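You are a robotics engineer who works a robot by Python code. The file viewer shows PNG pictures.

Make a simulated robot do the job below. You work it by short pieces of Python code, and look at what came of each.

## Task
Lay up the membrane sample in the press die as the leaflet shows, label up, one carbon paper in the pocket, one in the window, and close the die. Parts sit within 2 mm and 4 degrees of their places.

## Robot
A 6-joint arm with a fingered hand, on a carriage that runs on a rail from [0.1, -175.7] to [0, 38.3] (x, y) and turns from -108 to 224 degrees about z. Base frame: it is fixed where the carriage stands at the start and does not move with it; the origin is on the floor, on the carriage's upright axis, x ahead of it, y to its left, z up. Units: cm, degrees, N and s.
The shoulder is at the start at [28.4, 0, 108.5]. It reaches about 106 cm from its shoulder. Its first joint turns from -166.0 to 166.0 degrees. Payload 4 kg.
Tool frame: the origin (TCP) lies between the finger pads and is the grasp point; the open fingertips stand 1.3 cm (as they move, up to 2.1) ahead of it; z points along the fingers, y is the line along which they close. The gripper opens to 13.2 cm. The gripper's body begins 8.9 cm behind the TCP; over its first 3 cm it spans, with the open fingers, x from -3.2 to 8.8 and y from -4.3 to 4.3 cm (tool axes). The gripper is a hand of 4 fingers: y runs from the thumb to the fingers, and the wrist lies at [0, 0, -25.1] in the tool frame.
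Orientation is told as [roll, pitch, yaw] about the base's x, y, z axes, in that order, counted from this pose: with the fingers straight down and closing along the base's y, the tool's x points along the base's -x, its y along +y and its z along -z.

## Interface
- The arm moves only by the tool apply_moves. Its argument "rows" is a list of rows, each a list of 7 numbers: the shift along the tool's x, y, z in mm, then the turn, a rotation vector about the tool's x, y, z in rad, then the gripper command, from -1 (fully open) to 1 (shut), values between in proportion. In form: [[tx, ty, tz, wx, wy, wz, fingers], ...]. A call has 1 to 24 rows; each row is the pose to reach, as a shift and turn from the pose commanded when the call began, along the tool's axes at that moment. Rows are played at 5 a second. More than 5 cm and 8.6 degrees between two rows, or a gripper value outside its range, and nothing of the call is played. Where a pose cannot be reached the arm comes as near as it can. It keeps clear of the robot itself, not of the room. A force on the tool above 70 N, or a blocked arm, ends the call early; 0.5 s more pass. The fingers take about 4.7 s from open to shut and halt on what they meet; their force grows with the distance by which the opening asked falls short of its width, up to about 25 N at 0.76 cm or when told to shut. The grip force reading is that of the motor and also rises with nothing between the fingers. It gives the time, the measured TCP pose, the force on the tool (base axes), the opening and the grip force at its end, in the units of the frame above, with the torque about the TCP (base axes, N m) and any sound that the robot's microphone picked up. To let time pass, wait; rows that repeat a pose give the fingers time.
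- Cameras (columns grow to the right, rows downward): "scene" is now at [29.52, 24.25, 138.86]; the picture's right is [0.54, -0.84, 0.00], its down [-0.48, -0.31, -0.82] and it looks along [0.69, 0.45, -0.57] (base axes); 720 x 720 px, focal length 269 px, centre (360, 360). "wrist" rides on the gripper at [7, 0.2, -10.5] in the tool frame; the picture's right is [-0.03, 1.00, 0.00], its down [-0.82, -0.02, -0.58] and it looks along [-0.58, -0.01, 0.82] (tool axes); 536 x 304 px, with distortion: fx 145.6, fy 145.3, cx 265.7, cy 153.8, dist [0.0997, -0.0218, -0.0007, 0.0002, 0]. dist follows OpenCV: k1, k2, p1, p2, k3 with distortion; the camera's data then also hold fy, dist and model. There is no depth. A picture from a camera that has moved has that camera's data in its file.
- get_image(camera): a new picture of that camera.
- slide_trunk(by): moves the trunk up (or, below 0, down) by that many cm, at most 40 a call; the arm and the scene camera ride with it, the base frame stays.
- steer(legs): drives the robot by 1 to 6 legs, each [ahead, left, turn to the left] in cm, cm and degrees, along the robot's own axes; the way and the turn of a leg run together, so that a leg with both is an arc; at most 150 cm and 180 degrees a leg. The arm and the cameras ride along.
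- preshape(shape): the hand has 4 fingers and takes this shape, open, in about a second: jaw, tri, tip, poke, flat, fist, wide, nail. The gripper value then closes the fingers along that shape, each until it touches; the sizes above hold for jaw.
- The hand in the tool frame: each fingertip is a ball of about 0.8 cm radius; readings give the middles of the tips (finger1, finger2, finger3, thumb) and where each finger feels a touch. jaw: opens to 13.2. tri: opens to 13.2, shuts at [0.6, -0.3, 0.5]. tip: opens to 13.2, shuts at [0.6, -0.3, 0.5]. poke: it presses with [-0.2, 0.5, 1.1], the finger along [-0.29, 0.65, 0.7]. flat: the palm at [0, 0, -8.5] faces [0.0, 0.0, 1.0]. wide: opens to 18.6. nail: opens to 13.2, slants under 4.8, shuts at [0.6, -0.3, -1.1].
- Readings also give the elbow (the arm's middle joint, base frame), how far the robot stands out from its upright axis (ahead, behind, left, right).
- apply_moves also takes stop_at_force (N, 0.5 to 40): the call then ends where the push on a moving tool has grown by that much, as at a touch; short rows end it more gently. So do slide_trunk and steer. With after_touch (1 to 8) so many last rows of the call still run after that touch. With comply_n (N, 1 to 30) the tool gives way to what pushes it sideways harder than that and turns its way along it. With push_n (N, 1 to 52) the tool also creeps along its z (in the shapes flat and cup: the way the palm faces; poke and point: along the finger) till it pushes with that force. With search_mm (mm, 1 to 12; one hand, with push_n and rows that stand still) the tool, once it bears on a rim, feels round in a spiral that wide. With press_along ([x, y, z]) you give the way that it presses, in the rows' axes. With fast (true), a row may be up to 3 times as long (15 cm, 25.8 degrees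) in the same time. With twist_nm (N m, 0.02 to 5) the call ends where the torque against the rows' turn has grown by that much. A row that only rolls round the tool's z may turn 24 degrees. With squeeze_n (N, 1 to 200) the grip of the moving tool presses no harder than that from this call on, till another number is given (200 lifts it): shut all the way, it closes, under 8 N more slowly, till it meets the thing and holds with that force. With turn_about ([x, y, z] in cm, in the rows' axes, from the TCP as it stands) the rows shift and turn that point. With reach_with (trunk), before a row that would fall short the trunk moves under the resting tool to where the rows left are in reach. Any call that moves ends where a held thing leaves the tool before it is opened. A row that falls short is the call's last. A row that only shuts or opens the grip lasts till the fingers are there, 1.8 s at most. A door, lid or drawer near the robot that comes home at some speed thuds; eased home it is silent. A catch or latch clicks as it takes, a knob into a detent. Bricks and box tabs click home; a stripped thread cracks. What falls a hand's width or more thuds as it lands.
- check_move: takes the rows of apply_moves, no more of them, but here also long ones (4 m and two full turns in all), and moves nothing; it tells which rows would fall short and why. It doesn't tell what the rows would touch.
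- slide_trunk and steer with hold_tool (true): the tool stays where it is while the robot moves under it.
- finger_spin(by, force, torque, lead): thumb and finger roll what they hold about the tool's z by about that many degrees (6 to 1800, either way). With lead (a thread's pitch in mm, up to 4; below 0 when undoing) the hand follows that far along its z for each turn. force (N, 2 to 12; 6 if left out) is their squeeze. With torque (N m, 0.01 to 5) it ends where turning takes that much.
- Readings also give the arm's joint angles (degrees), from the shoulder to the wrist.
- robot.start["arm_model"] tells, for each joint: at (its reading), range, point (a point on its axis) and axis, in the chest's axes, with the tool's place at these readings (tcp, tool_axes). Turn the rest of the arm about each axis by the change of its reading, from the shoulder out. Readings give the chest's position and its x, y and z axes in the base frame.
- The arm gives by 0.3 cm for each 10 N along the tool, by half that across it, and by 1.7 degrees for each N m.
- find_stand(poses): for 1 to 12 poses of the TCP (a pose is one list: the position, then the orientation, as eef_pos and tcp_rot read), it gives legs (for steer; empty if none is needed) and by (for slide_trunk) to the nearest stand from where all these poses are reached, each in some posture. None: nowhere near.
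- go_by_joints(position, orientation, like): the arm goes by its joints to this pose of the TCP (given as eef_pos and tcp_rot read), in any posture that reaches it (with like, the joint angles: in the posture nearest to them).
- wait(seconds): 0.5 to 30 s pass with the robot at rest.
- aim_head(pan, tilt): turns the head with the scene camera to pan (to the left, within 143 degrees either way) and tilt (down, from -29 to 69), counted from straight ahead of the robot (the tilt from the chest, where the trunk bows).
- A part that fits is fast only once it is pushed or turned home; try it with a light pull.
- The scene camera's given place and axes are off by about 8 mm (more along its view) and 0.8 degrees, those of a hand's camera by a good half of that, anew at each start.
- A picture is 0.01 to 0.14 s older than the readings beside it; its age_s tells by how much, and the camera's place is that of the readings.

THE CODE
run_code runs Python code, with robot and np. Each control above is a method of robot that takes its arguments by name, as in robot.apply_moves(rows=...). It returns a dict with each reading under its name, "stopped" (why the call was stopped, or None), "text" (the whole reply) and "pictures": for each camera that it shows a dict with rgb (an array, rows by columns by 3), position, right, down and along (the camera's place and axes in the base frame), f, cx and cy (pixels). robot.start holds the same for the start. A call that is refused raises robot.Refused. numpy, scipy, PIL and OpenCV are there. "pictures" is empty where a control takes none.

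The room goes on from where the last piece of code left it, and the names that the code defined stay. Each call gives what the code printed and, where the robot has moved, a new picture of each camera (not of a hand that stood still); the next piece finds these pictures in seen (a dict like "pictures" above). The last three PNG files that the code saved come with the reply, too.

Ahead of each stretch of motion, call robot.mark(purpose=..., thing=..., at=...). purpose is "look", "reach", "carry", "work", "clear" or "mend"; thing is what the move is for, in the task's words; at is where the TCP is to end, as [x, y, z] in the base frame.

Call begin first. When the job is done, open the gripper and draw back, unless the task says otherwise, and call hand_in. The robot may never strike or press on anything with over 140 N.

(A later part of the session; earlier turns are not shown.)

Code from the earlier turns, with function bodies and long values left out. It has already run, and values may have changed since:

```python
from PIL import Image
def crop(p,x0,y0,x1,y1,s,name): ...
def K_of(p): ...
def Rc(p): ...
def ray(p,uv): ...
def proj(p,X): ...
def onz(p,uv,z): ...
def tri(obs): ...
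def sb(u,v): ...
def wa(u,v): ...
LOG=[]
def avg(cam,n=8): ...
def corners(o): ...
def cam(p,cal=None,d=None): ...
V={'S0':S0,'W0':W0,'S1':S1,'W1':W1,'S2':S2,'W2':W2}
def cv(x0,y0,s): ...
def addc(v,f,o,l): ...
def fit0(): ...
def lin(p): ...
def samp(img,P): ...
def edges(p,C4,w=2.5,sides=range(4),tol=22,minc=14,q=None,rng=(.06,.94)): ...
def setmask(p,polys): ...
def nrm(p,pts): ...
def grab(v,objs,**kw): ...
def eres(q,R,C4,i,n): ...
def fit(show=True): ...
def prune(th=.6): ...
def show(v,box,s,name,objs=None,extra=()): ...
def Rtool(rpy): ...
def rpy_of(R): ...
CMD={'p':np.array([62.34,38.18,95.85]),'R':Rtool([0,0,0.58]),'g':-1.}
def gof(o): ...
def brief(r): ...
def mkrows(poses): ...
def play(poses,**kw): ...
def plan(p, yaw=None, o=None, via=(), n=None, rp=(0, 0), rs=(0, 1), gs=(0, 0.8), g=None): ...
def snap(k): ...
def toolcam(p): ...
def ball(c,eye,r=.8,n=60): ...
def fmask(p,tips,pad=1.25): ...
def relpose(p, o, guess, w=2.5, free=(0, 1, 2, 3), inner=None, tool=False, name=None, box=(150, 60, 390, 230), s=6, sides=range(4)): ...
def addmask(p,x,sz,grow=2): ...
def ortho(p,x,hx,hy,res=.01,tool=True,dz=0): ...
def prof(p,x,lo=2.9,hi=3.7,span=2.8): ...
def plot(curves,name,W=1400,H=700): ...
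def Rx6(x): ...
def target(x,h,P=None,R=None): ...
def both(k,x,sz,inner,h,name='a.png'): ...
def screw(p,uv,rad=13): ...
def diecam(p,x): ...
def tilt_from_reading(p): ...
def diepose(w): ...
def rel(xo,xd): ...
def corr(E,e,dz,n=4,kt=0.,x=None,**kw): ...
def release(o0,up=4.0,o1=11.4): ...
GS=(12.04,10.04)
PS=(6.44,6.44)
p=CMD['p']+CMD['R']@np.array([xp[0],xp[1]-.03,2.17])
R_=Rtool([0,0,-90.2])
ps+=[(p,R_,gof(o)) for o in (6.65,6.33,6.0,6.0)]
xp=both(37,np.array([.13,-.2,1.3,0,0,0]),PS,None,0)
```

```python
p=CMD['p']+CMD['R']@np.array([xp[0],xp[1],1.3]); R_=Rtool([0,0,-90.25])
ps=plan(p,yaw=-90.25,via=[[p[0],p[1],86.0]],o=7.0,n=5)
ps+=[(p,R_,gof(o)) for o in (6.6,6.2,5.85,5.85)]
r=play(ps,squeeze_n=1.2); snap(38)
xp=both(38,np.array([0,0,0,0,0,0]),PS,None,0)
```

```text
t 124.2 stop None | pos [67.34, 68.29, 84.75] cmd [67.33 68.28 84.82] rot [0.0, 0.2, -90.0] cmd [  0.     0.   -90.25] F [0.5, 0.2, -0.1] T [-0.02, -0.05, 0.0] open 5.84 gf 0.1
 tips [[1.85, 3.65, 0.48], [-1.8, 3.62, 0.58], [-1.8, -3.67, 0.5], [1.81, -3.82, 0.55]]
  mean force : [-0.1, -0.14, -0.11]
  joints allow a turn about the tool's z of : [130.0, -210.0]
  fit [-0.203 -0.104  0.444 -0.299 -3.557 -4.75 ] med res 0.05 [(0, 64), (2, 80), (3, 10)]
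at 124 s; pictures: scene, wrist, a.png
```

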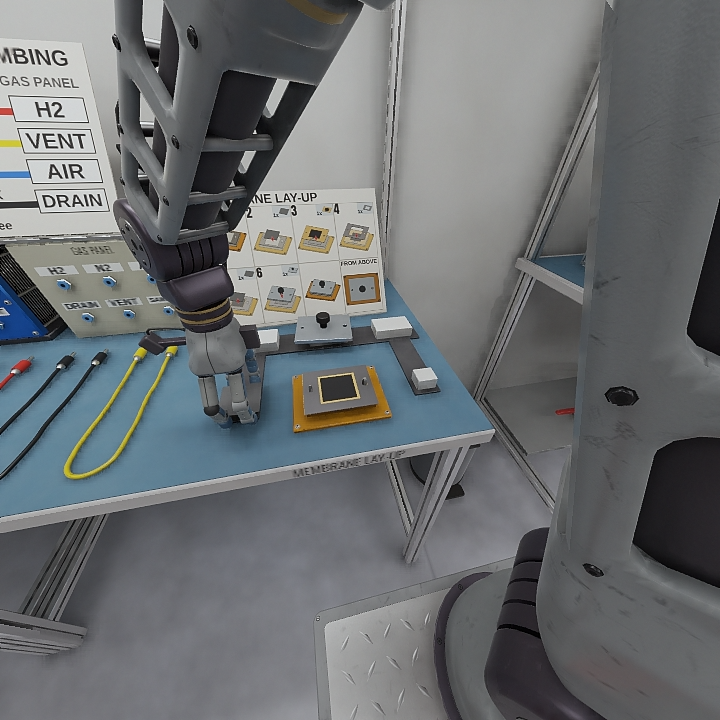

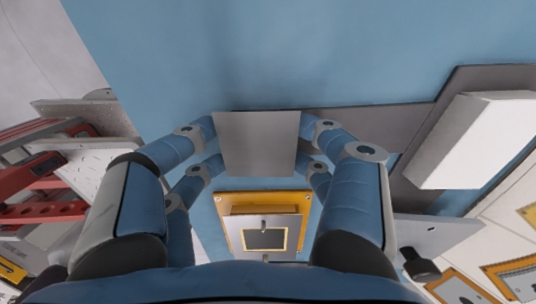

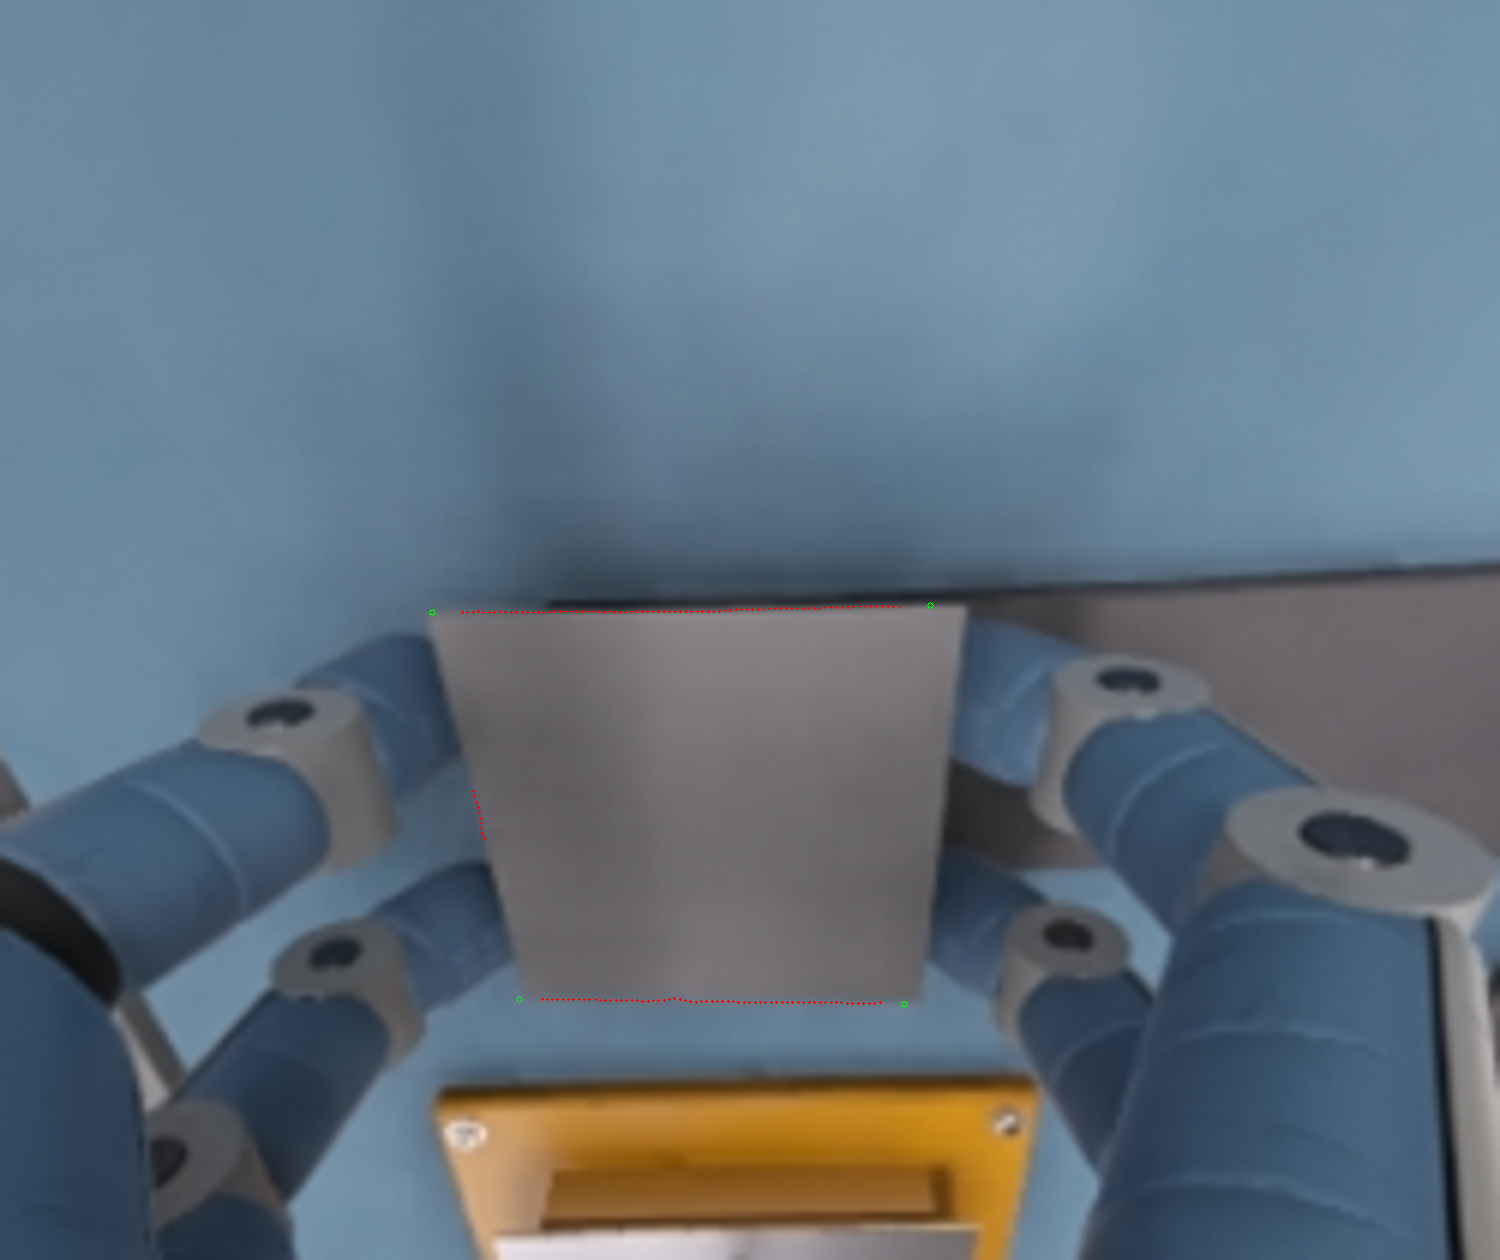

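```python
def pfit(k,x,name='a.png'):
    w=V['W%d'%k]; w['mask']=np.zeros(w['rgb'].shape[:2],np.uint8)
    return relpose(w,PS,x,tool=True,w=3,free=range(6),name=name,box=(140,10,390,220),s=6)
xp=pfit(38,np.array([0.1,.15,-.1,0,-1,0]))
robot.mark(purpose='carry',thing='carbon paper',at=[67.5,52.25,86.0])
r=play(plan(CMD['p']+[0,0,1.4],n=6)); snap(39)
xp=pfit(39,xp)
```

```text
fit [ 0.076  0.148 -0.14  -0.159 -2.68   0.385] med res 0.078 [(0, 66), (1, 65), (2, 80), (3, 66)]
t 125.8 stop None | pos [67.33, 68.25, 86.17] cmd [67.33 68.28 86.22] rot [0.0, 0.2, -90.0] cmd [  0.     0.   -90.25] F [-0.6, 0.1, -0.6] T [0.01, 0.01, 0.03] open 5.87 gf 0.1
 tips [[1.85, 3.65, 0.48], [-1.8, 3.62, 0.58], [-1.8, -3.67, 0.5], [1.81, -3.82, 0.55]]
  joints allow a turn about the tool's z of : [130.0, -210.0]
  fit [ 0.076  0.16  -0.1    0.384 -2.565 -0.808] med res 0.096 [(0, 66), (1, 67), (2, 80), (3, 64)]
at 126 s; pictures: scene, wrist, a.png
```

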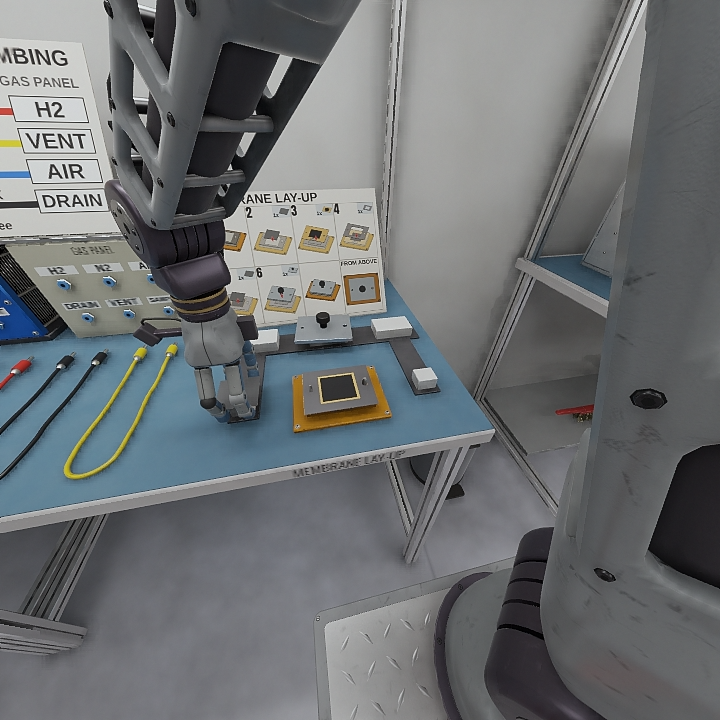

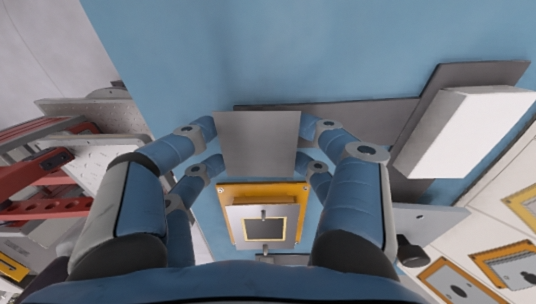

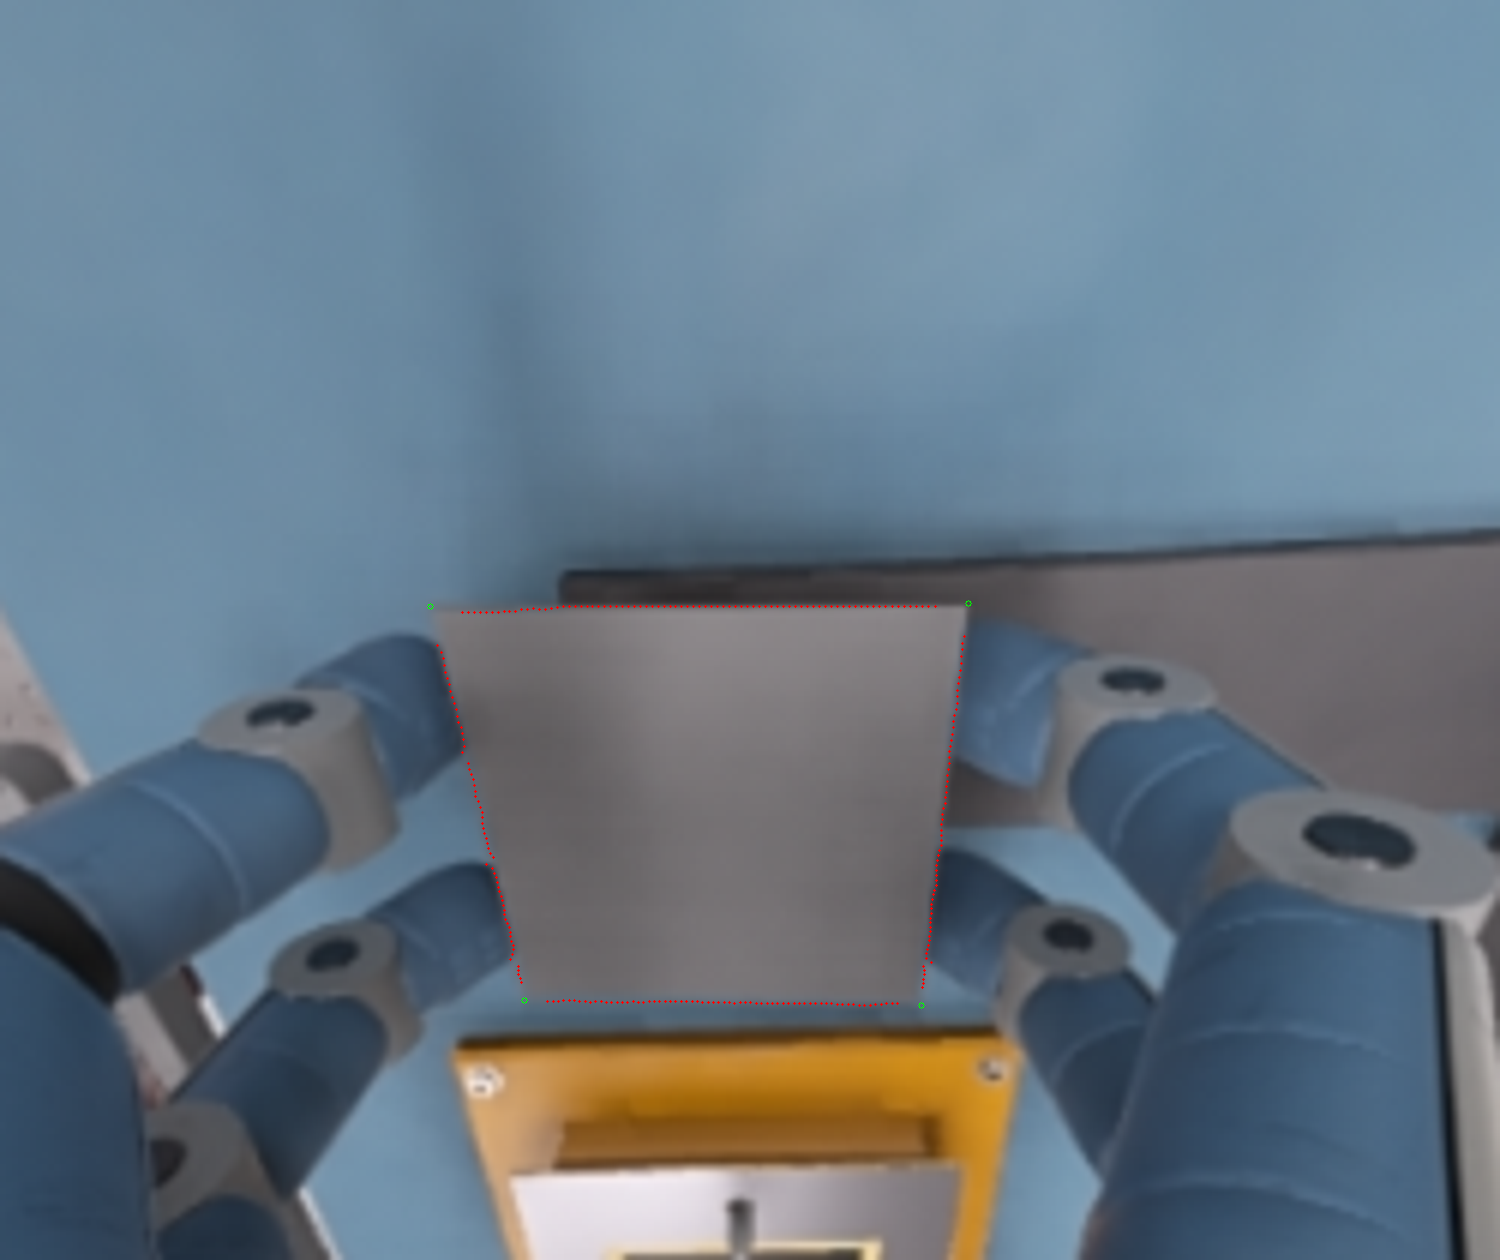

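```python
r=robot.wait(seconds=1.5); LOG.append((dict(CMD),r)); brief(r); snap(40)
xp=pfit(40,xp)
a=V['W39']['f32'][95:190,170:350];b=V['W40']['f32'][95:190,170:350]; b=b*a.mean()/b.mean()
Image.fromarray(np.clip(128+6*(a-b),0,255).astype(np.uint8)).resize((1260,665),Image.NEAREST).save('a.png')
```

```text
t 127.3 stop None | pos [67.33, 68.25, 86.16] cmd [67.33 68.28 86.22] rot [0.0, 0.2, -90.0] cmd [  0.     0.   -90.25] F [0.3, 0.0, -0.3] T [-0.01, -0.05, -0.01] open 5.87 gf 0.0
 tips [[1.85, 3.65, 0.48], [-1.8, 3.62, 0.58], [-1.8, -3.67, 0.5], [1.81, -3.82, 0.55]]
  mean force : [-0.03, -0.04, 0.04]
  fit [ 0.074  0.165 -0.095  0.389 -2.227 -0.797] med res 0.108 [(0, 66), (1, 67), (2, 80), (3, 63)]
at 127 s; pictures: scene, wrist, a.png
```

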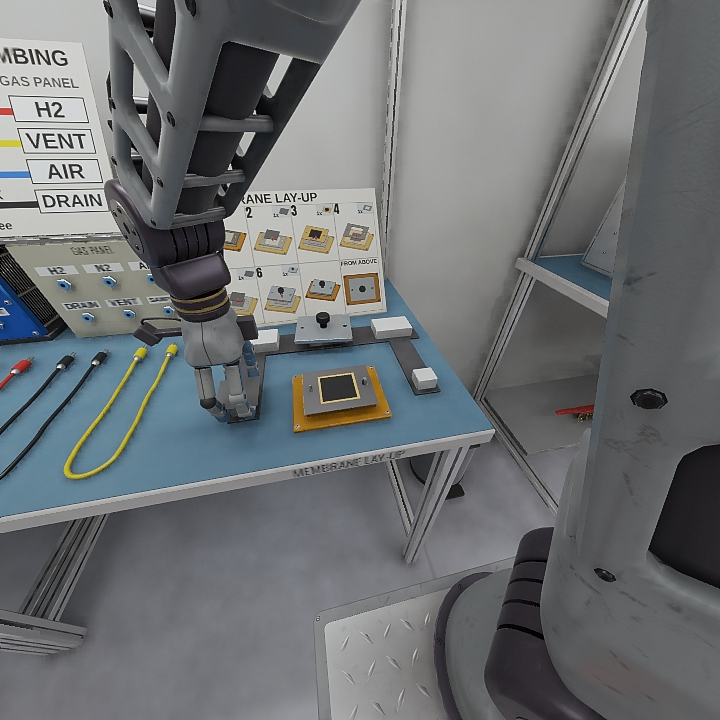

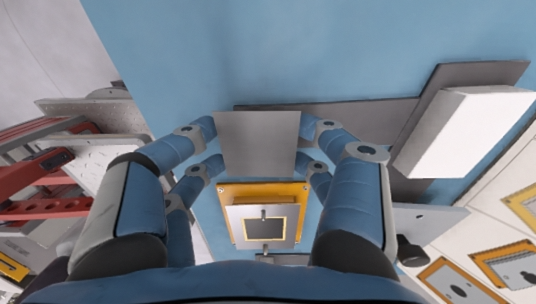

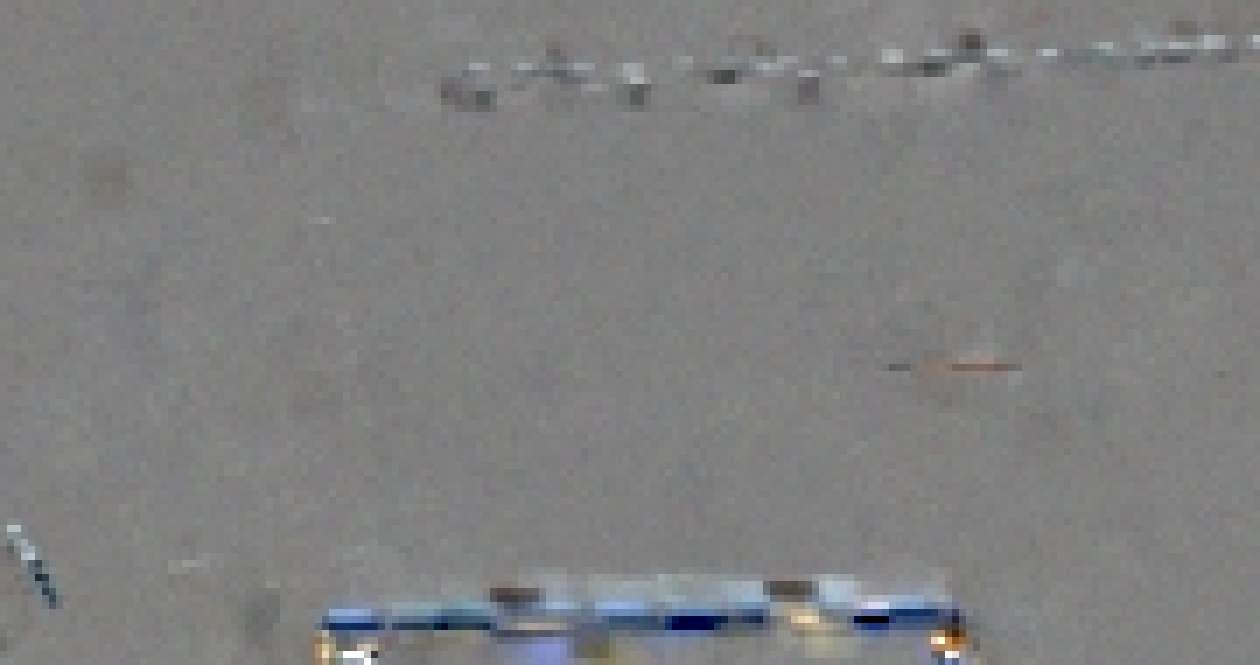

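```python
robot.mark(purpose='carry',thing='carbon paper',at=[67.07,52.28,86.05])
r=play(plan([67.07,52.28,86.1],yaw=-89.9,via=[[67.33,67,87.6],[67.1,54,87.4],[67.07,52.28,87.6]],n=16)); snap(41)
xp=pfit(41,xp); xd=diepose(V['W41']); E,e=rel(xp,xd)
w=V['W41']; fmask(w,r['fingertips'],1.2); xg=relpose(w,GS,np.r_[xd[:3]+[0,-.04,-.08],xd[3:]],tool=True,w=2)
```

```text
t 130.7 stop None | pos [66.87, 52.18, 85.93] cmd [67.07 52.28 86.1 ] rot [0.0, 0.2, -90.0] cmd [  0.    0.  -89.9] F [1.0, -0.6, 0.1] T [-0.01, 0.02, 0.01] open 5.87 gf 0.0
 tips [[1.85, 3.65, 0.48], [-1.8, 3.62, 0.58], [-1.8, -3.67, 0.5], [1.81, -3.82, 0.55]]
  joints allow a turn about the tool's z of : [150.0, -190.0]
  fit [ 0.095  0.156 -0.096  0.276 -3.278 -0.031] med res 0.064 [(0, 66), (1, 66), (2, 80), (3, 66)]
  die [ 0.026  0.534  1.626  0.047 -0.091 -0.187] expected [ 0.099  0.515  1.65   0.137 -0.091 -0.187]
  thin hole [ 0.063 -0.357 -1.736] middle [ 0.063 -0.376 -1.722] thick hole [ 0.063 -0.395 -1.708] angles [ 0.229 -3.187  0.158]
  fit [ 0.044  0.503  1.499  0.034 -0.091 -0.187] med res 0.124 [(0, 66), (1, 23), (2, 80), (3, 22)]
at 131 s; pictures: scene, wrist, a.png
```

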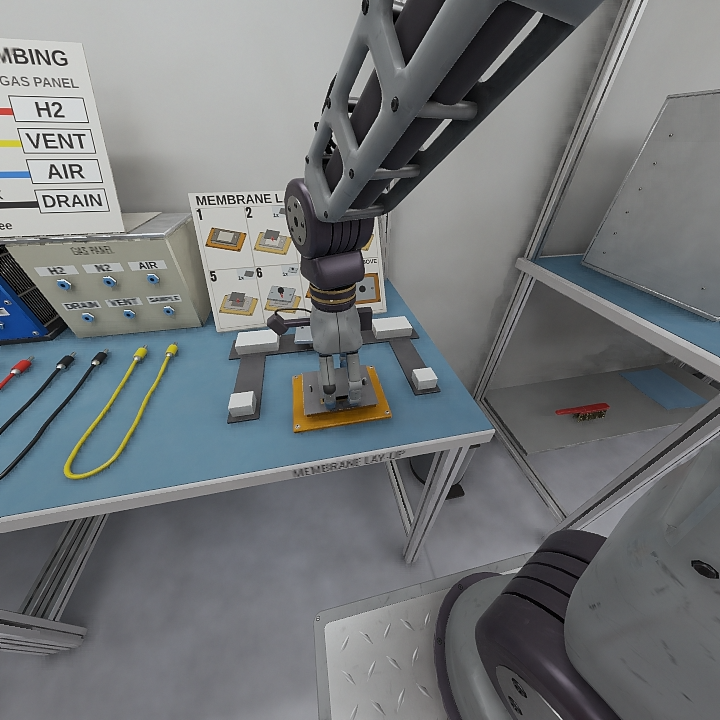

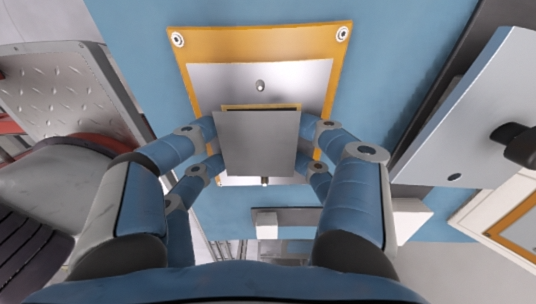

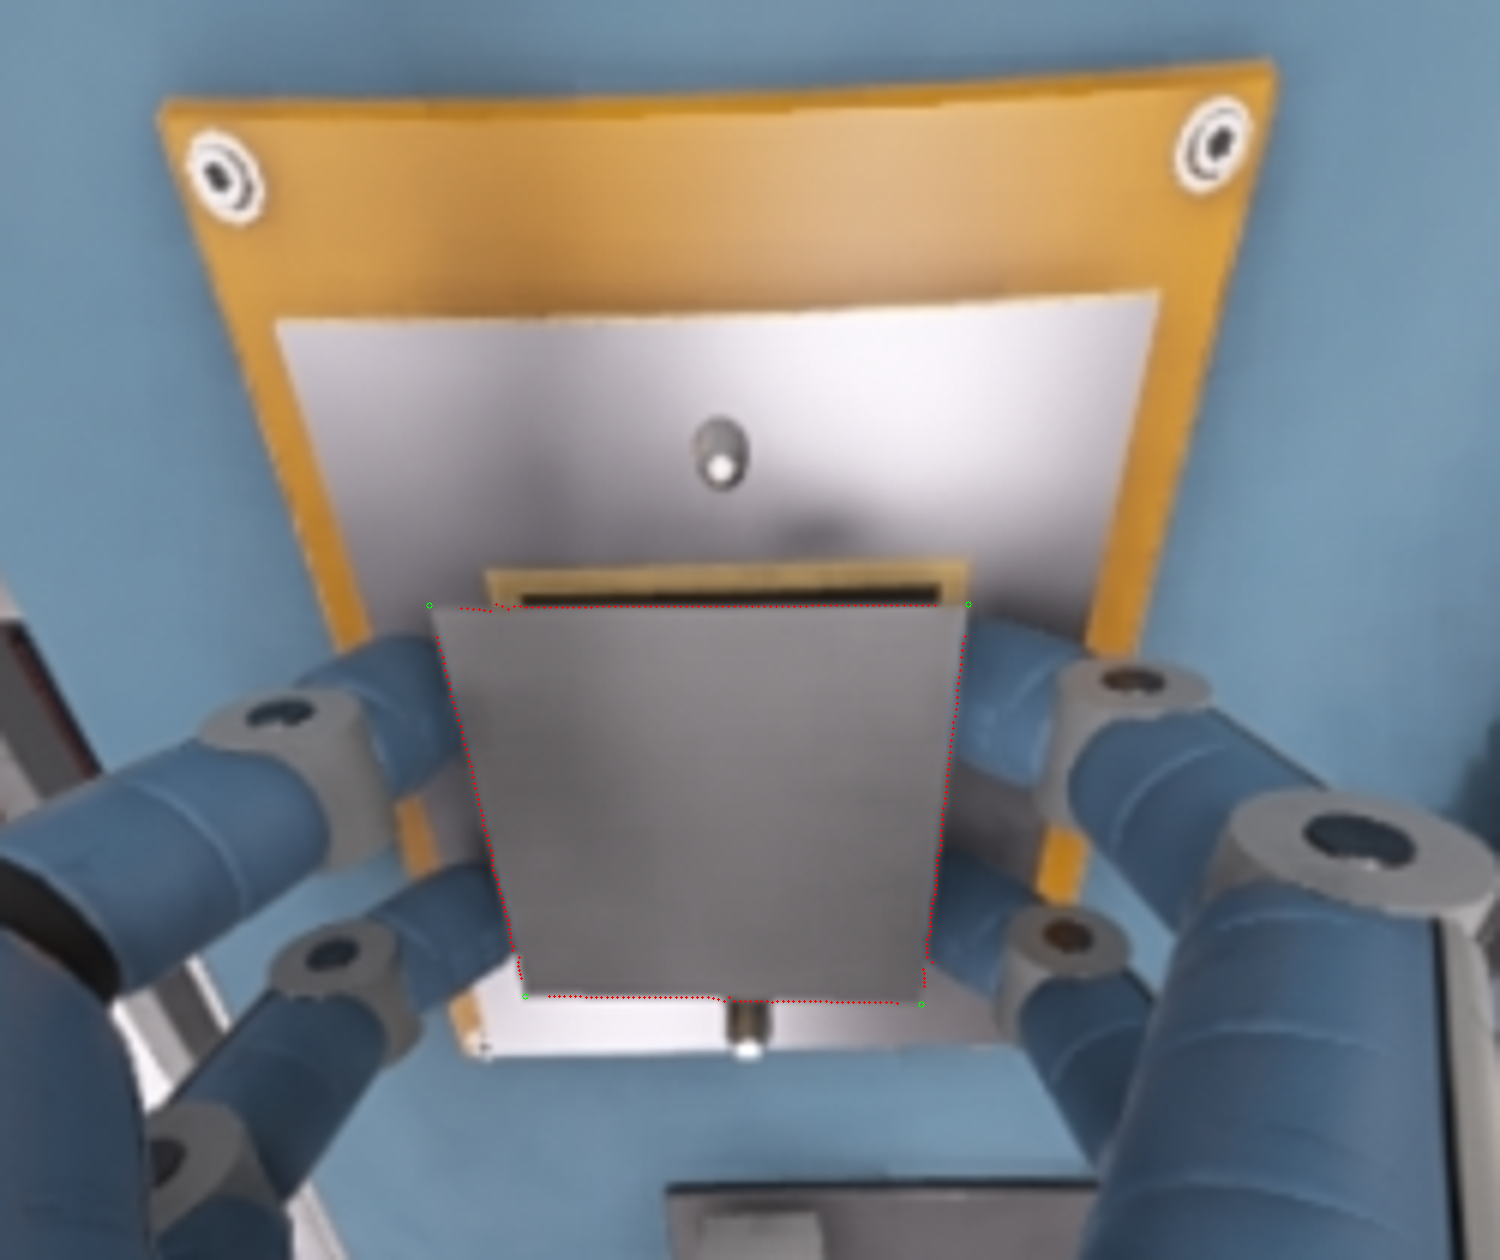

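```python
p=CMD['p']+[.11,-.05,-.02]
r=play([(p,CMD['R'],gof(o)) for o in (5.85,5.85,6.2,6.2)]); snap(42)
xd=diepose(V['W42']); crop(V['W42'],170,60,350,200,8,'b.png')
xp=pfit(42,np.array([.08,.35,.7,0,-15,0])); E,e=rel(xp,xd)
```

```text
t 131.6 stop None | pos [67.19, 52.23, 85.99] cmd [67.18 52.23 86.08] rot [0.0, 0.2, -90.0] cmd [  0.    0.  -89.9] F [0.9, 0.0, 1.8] T [-0.03, -0.03, 0.0] open 6.13 gf 0.0
 tips [[1.82, 3.89, 0.47], [-1.86, 3.87, 0.47], [-1.75, -3.79, 0.49], [1.81, -3.82, 0.55]]
  mean force : [-0.11, 0.2, 1.46]
  touch : [[1.47, 3.98, 1.41], [-2.03, 3.98, 1.44], [-1.97, -3.94, 1.4], None]
  joints allow a turn about the tool's z of : [150.0, -190.0]
  die [ 0.065  0.422  1.548  0.066 -0.018 -0.162] expected [ 0.149  0.405  1.63   0.19  -0.018 -0.162]
  fit [-0.208  0.456  1.527  0.456 -0.408 -0.52 ] med res 0.107 [(0, 55), (1, 41), (2, 78), (3, 31)]
  thin hole [-0.273  0.066  0.009] middle [-0.273  0.034 -0.02 ] thick hole [-0.273  0.003 -0.049] angles [ 0.39  -0.391 -0.358]
at 132 s; pictures: scene, wrist, b.png, a.png
```

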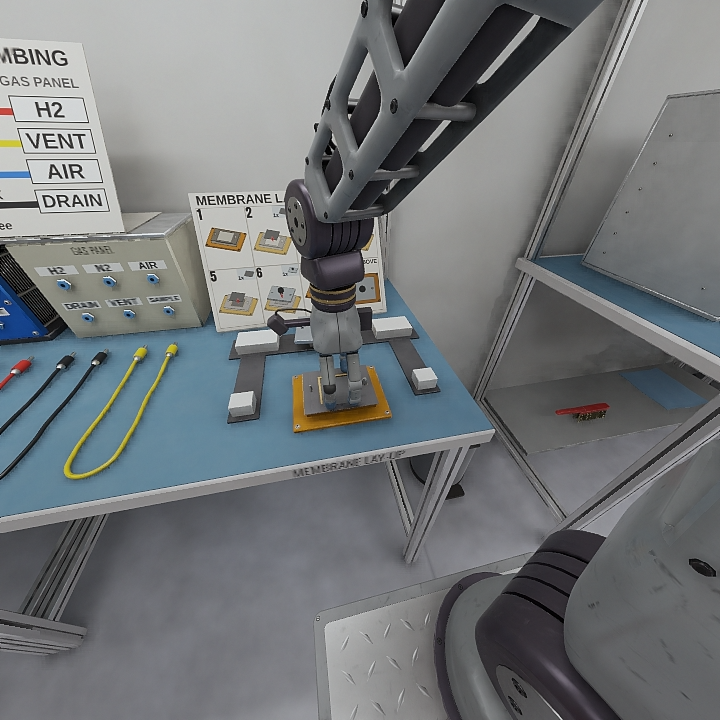

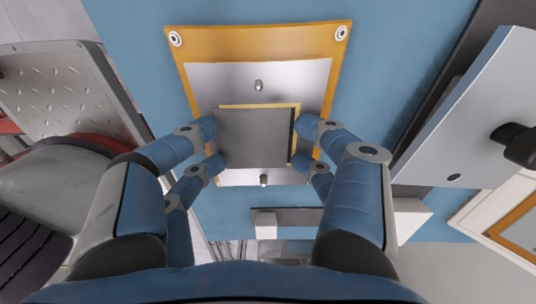

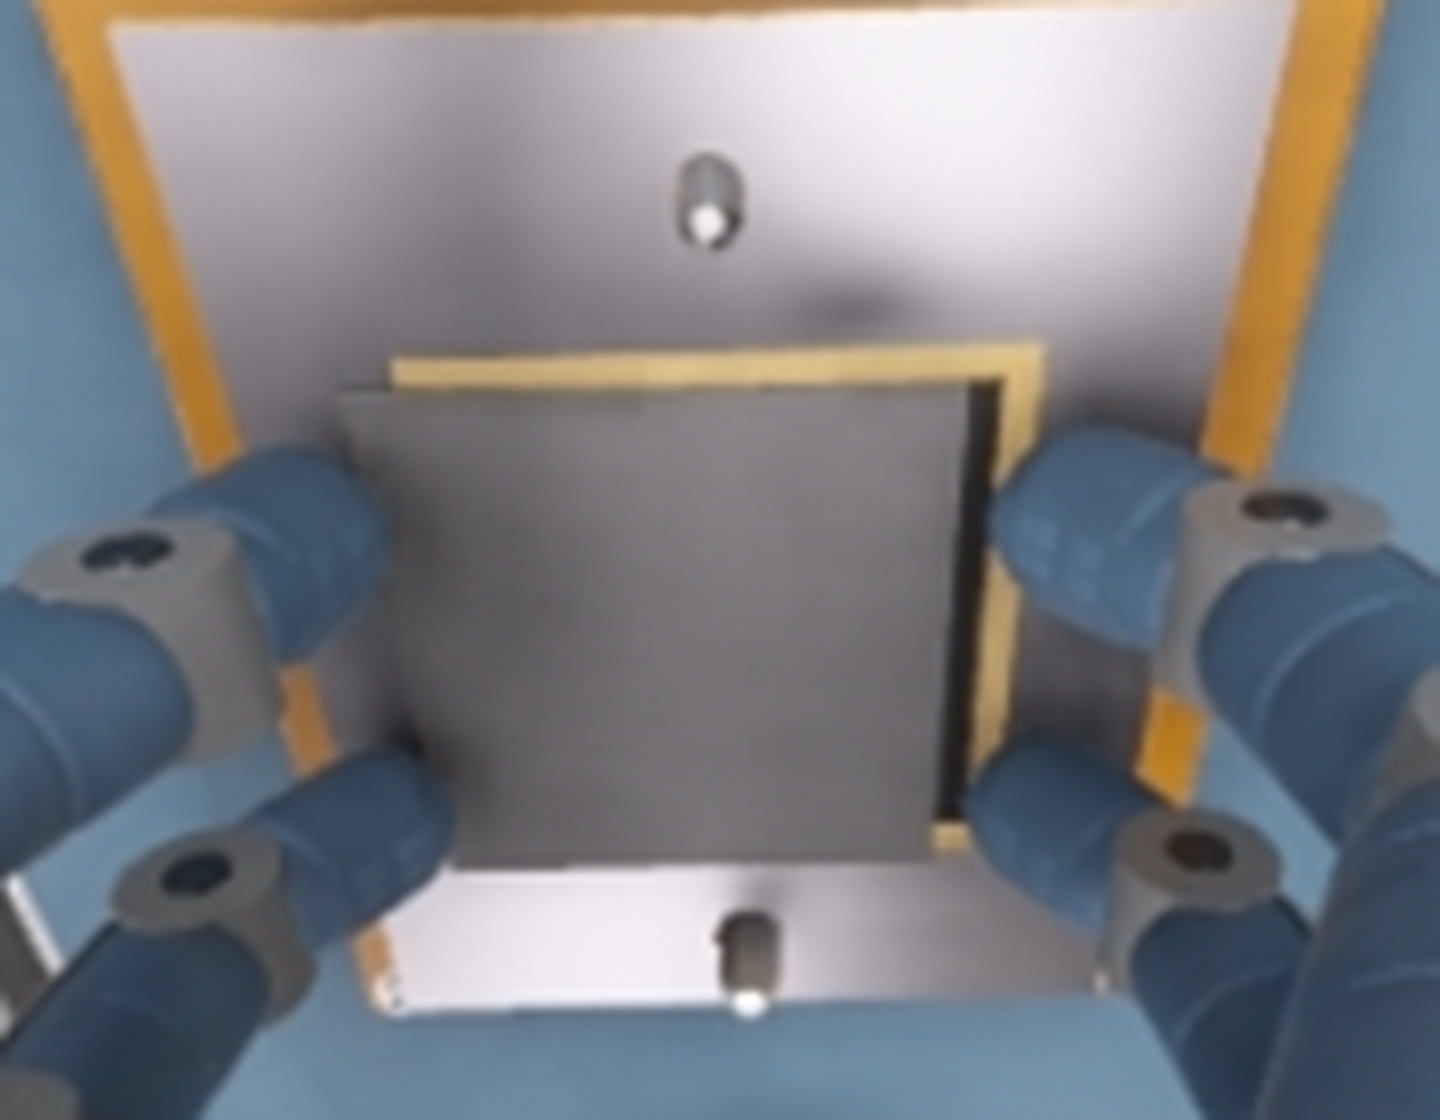

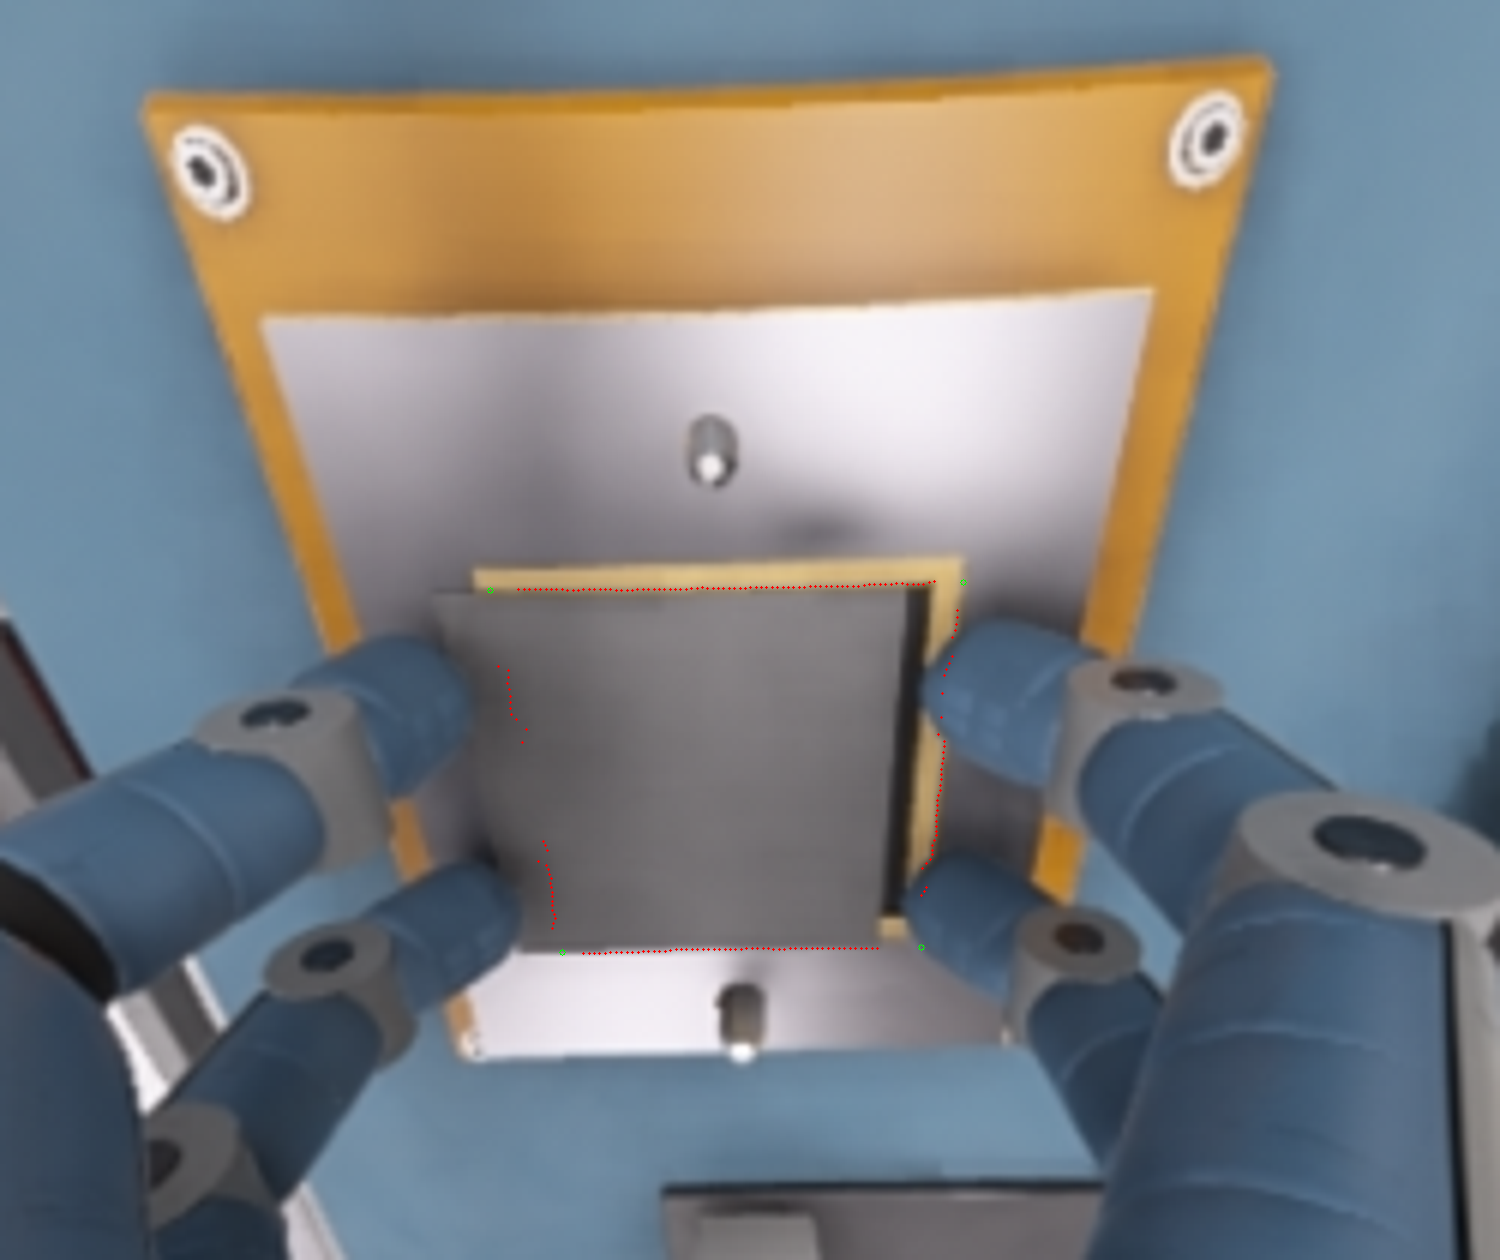

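```python
def ppose(k,guess,name='a.png',w=2.5):
    W=V['W%d'%k]; xd=diepose(W); fmask(W,W['r']['fingertips'],1.1)
    g=np.r_[xd[:3]+Rx6(xd)@np.array([guess[0],guess[1],-.07]),xd[3]+guess[2],xd[4:]]
    x=relpose(W,(6.4,6.4),g,tool=True,w=w,free=(0,1,3),name=name,box=(170,60,350,200),s=8); E,e=rel(x,xd); return np.array([E[1][0],E[1][1],e[0]]),x,xd
off,xp,xd=ppose(42,[-.27,-.75,.4])
p=CMD['p']+CMD['R']@np.array([xp[0],xp[1],0])
robot.mark(purpose='mend',thing='carbon paper',at=p.tolist())
ps=plan(p+[0,0,.2],via=[CMD['p']+[0,0,.9],p+[0,0,.9]],o=3.8,n=8,gs=(.2,.85))
ps+=[(p+[0,0,dz],CMD['R'],gof(3.8)) for dz in (.12,.06,.02,.02)]
r=play(ps); snap(43); off,xp,xd=ppose(43,off)
```

```text
die [ 0.065  0.422  1.548  0.066 -0.018 -0.162] expected [ 0.149  0.405  1.63   0.19  -0.018 -0.162]
  fit [-0.162 -0.278  1.478  0.718 -0.018 -0.162] med res 0.118 [(0, 59), (1, 46), (2, 78), (3, 15)]
  thin hole [-0.228 -0.646 -0.07 ] middle [-0.228 -0.7   -0.07 ] thick hole [-0.228 -0.753 -0.07 ] angles [0.653 0.    0.   ]
t 134.1 stop None | pos [66.9, 52.05, 86.05] cmd [66.9  52.07 86.1 ] rot [0.0, 0.2, -90.0] cmd [  0.    0.  -89.9] F [0.4, 0.1, -1.0] T [0.0, 0.05, -0.01] open 3.72 gf 0.0
 tips [[1.85, 2.69, 0.56], [-1.85, 2.77, 0.52], [-1.78, -2.63, 0.55], [1.8, -2.61, 0.54]]
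  joints allow a turn about the tool's z of : [150.0, -190.0]
  die [ 0.26   0.617  1.646  0.066 -0.052 -0.254] expected [ 0.311  0.683  1.65   0.136 -0.052 -0.254]
  fit [ 0.04  -0.095  1.576  0.18  -0.052 -0.254] med res 0.091 [(0, 38), (2, 78), (3, 4)]
  thin hole [-0.221 -0.702 -0.07 ] middle [-0.221 -0.711 -0.07 ] thick hole [-0.221 -0.721 -0.07 ] angles [0.114 0.    0.   ]
at 134 s; pictures: scene, wrist, a.png
```

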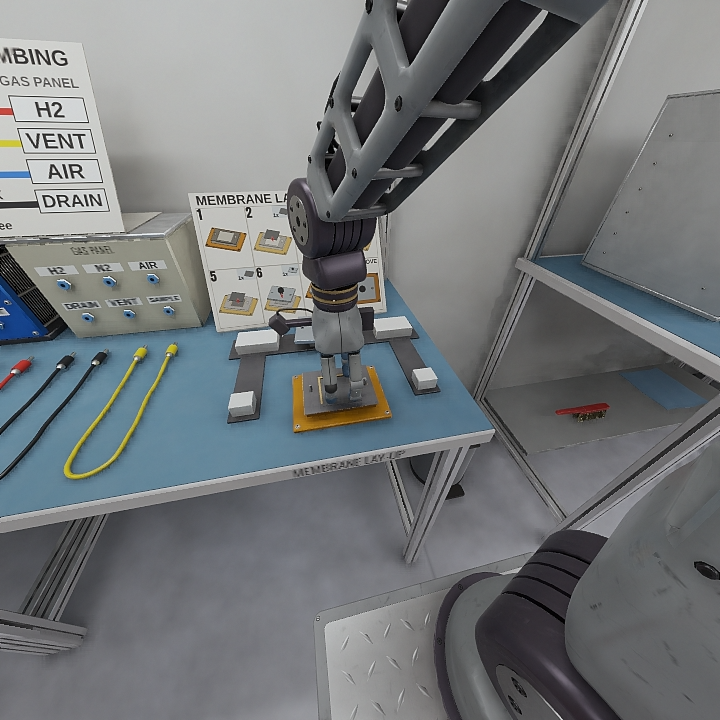

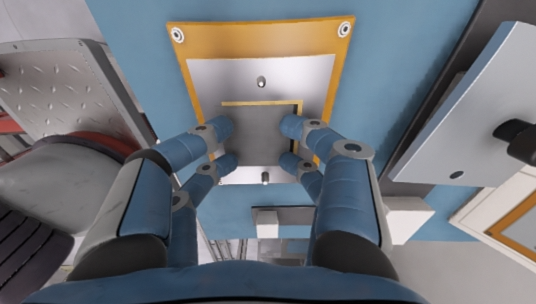

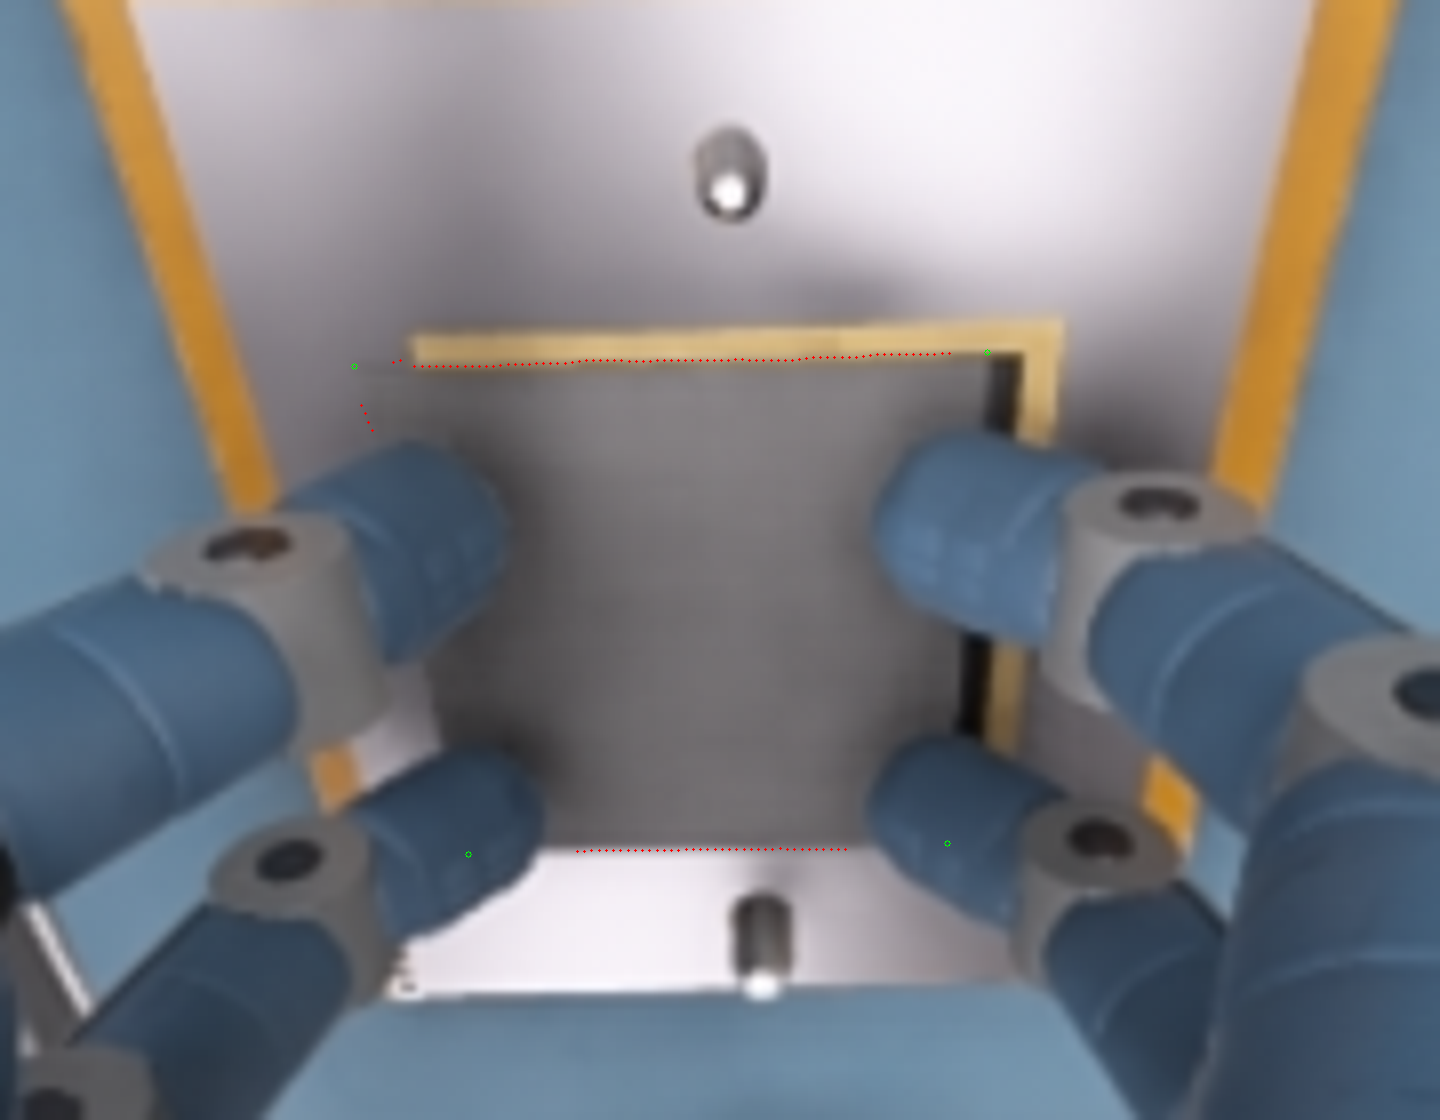

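```python
p0=CMD['p'].copy()
robot.mark(purpose='mend',thing='carbon paper',at=(p0+[.6,.22,-.13]).tolist())
ps=[(p0+[0,0,-.08],CMD['R'],CMD['g']),(p0+[0,0,-.13],CMD['R'],CMD['g'])]+[(p0+[.6*s,.22*s,-.13],CMD['R'],CMD['g']) for s in (.05,.2,.4,.6,.8,.93,1)]
r=play(ps); snap(44); off,xp,xd=ppose(44,off+[.2,.5,0],w=3)
```

```text
t 136.1 stop None | pos [67.51, 52.27, 86.03] cmd [67.5  52.29 85.97] rot [0.0, 0.1, -90.0] cmd [  0.    0.  -89.9] F [-1.0, 0.4, 4.3] T [-0.07, 0.16, -0.06] open 3.74 gf 0.1
 tips [[1.85, 2.69, 0.56], [-1.79, 2.69, 0.53], [-1.78, -2.63, 0.55], [1.77, -2.68, 0.56]]
  touch : [None, None, [-1.94, -2.61, 1.41], None]
  joints allow a turn about the tool's z of : [150.0, -190.0]
  die [ 0.044  0.002  1.621  0.077 -0.138 -0.003] expected [ 0.092  0.083  1.52   0.118 -0.138 -0.003]
  fit [ -1.678 -20.389   1.551   5.708  -0.138  -0.003] med res 0.515 [(1, 18), (2, 4), (3, 7)]
  thin hole [ -1.772 -19.927  -0.119] middle [ -1.75  -20.388  -0.119] thick hole [ -1.727 -20.849  -0.119] angles [5.63 0.   0.  ]
at 136 s; pictures: scene, wrist, a.png
```

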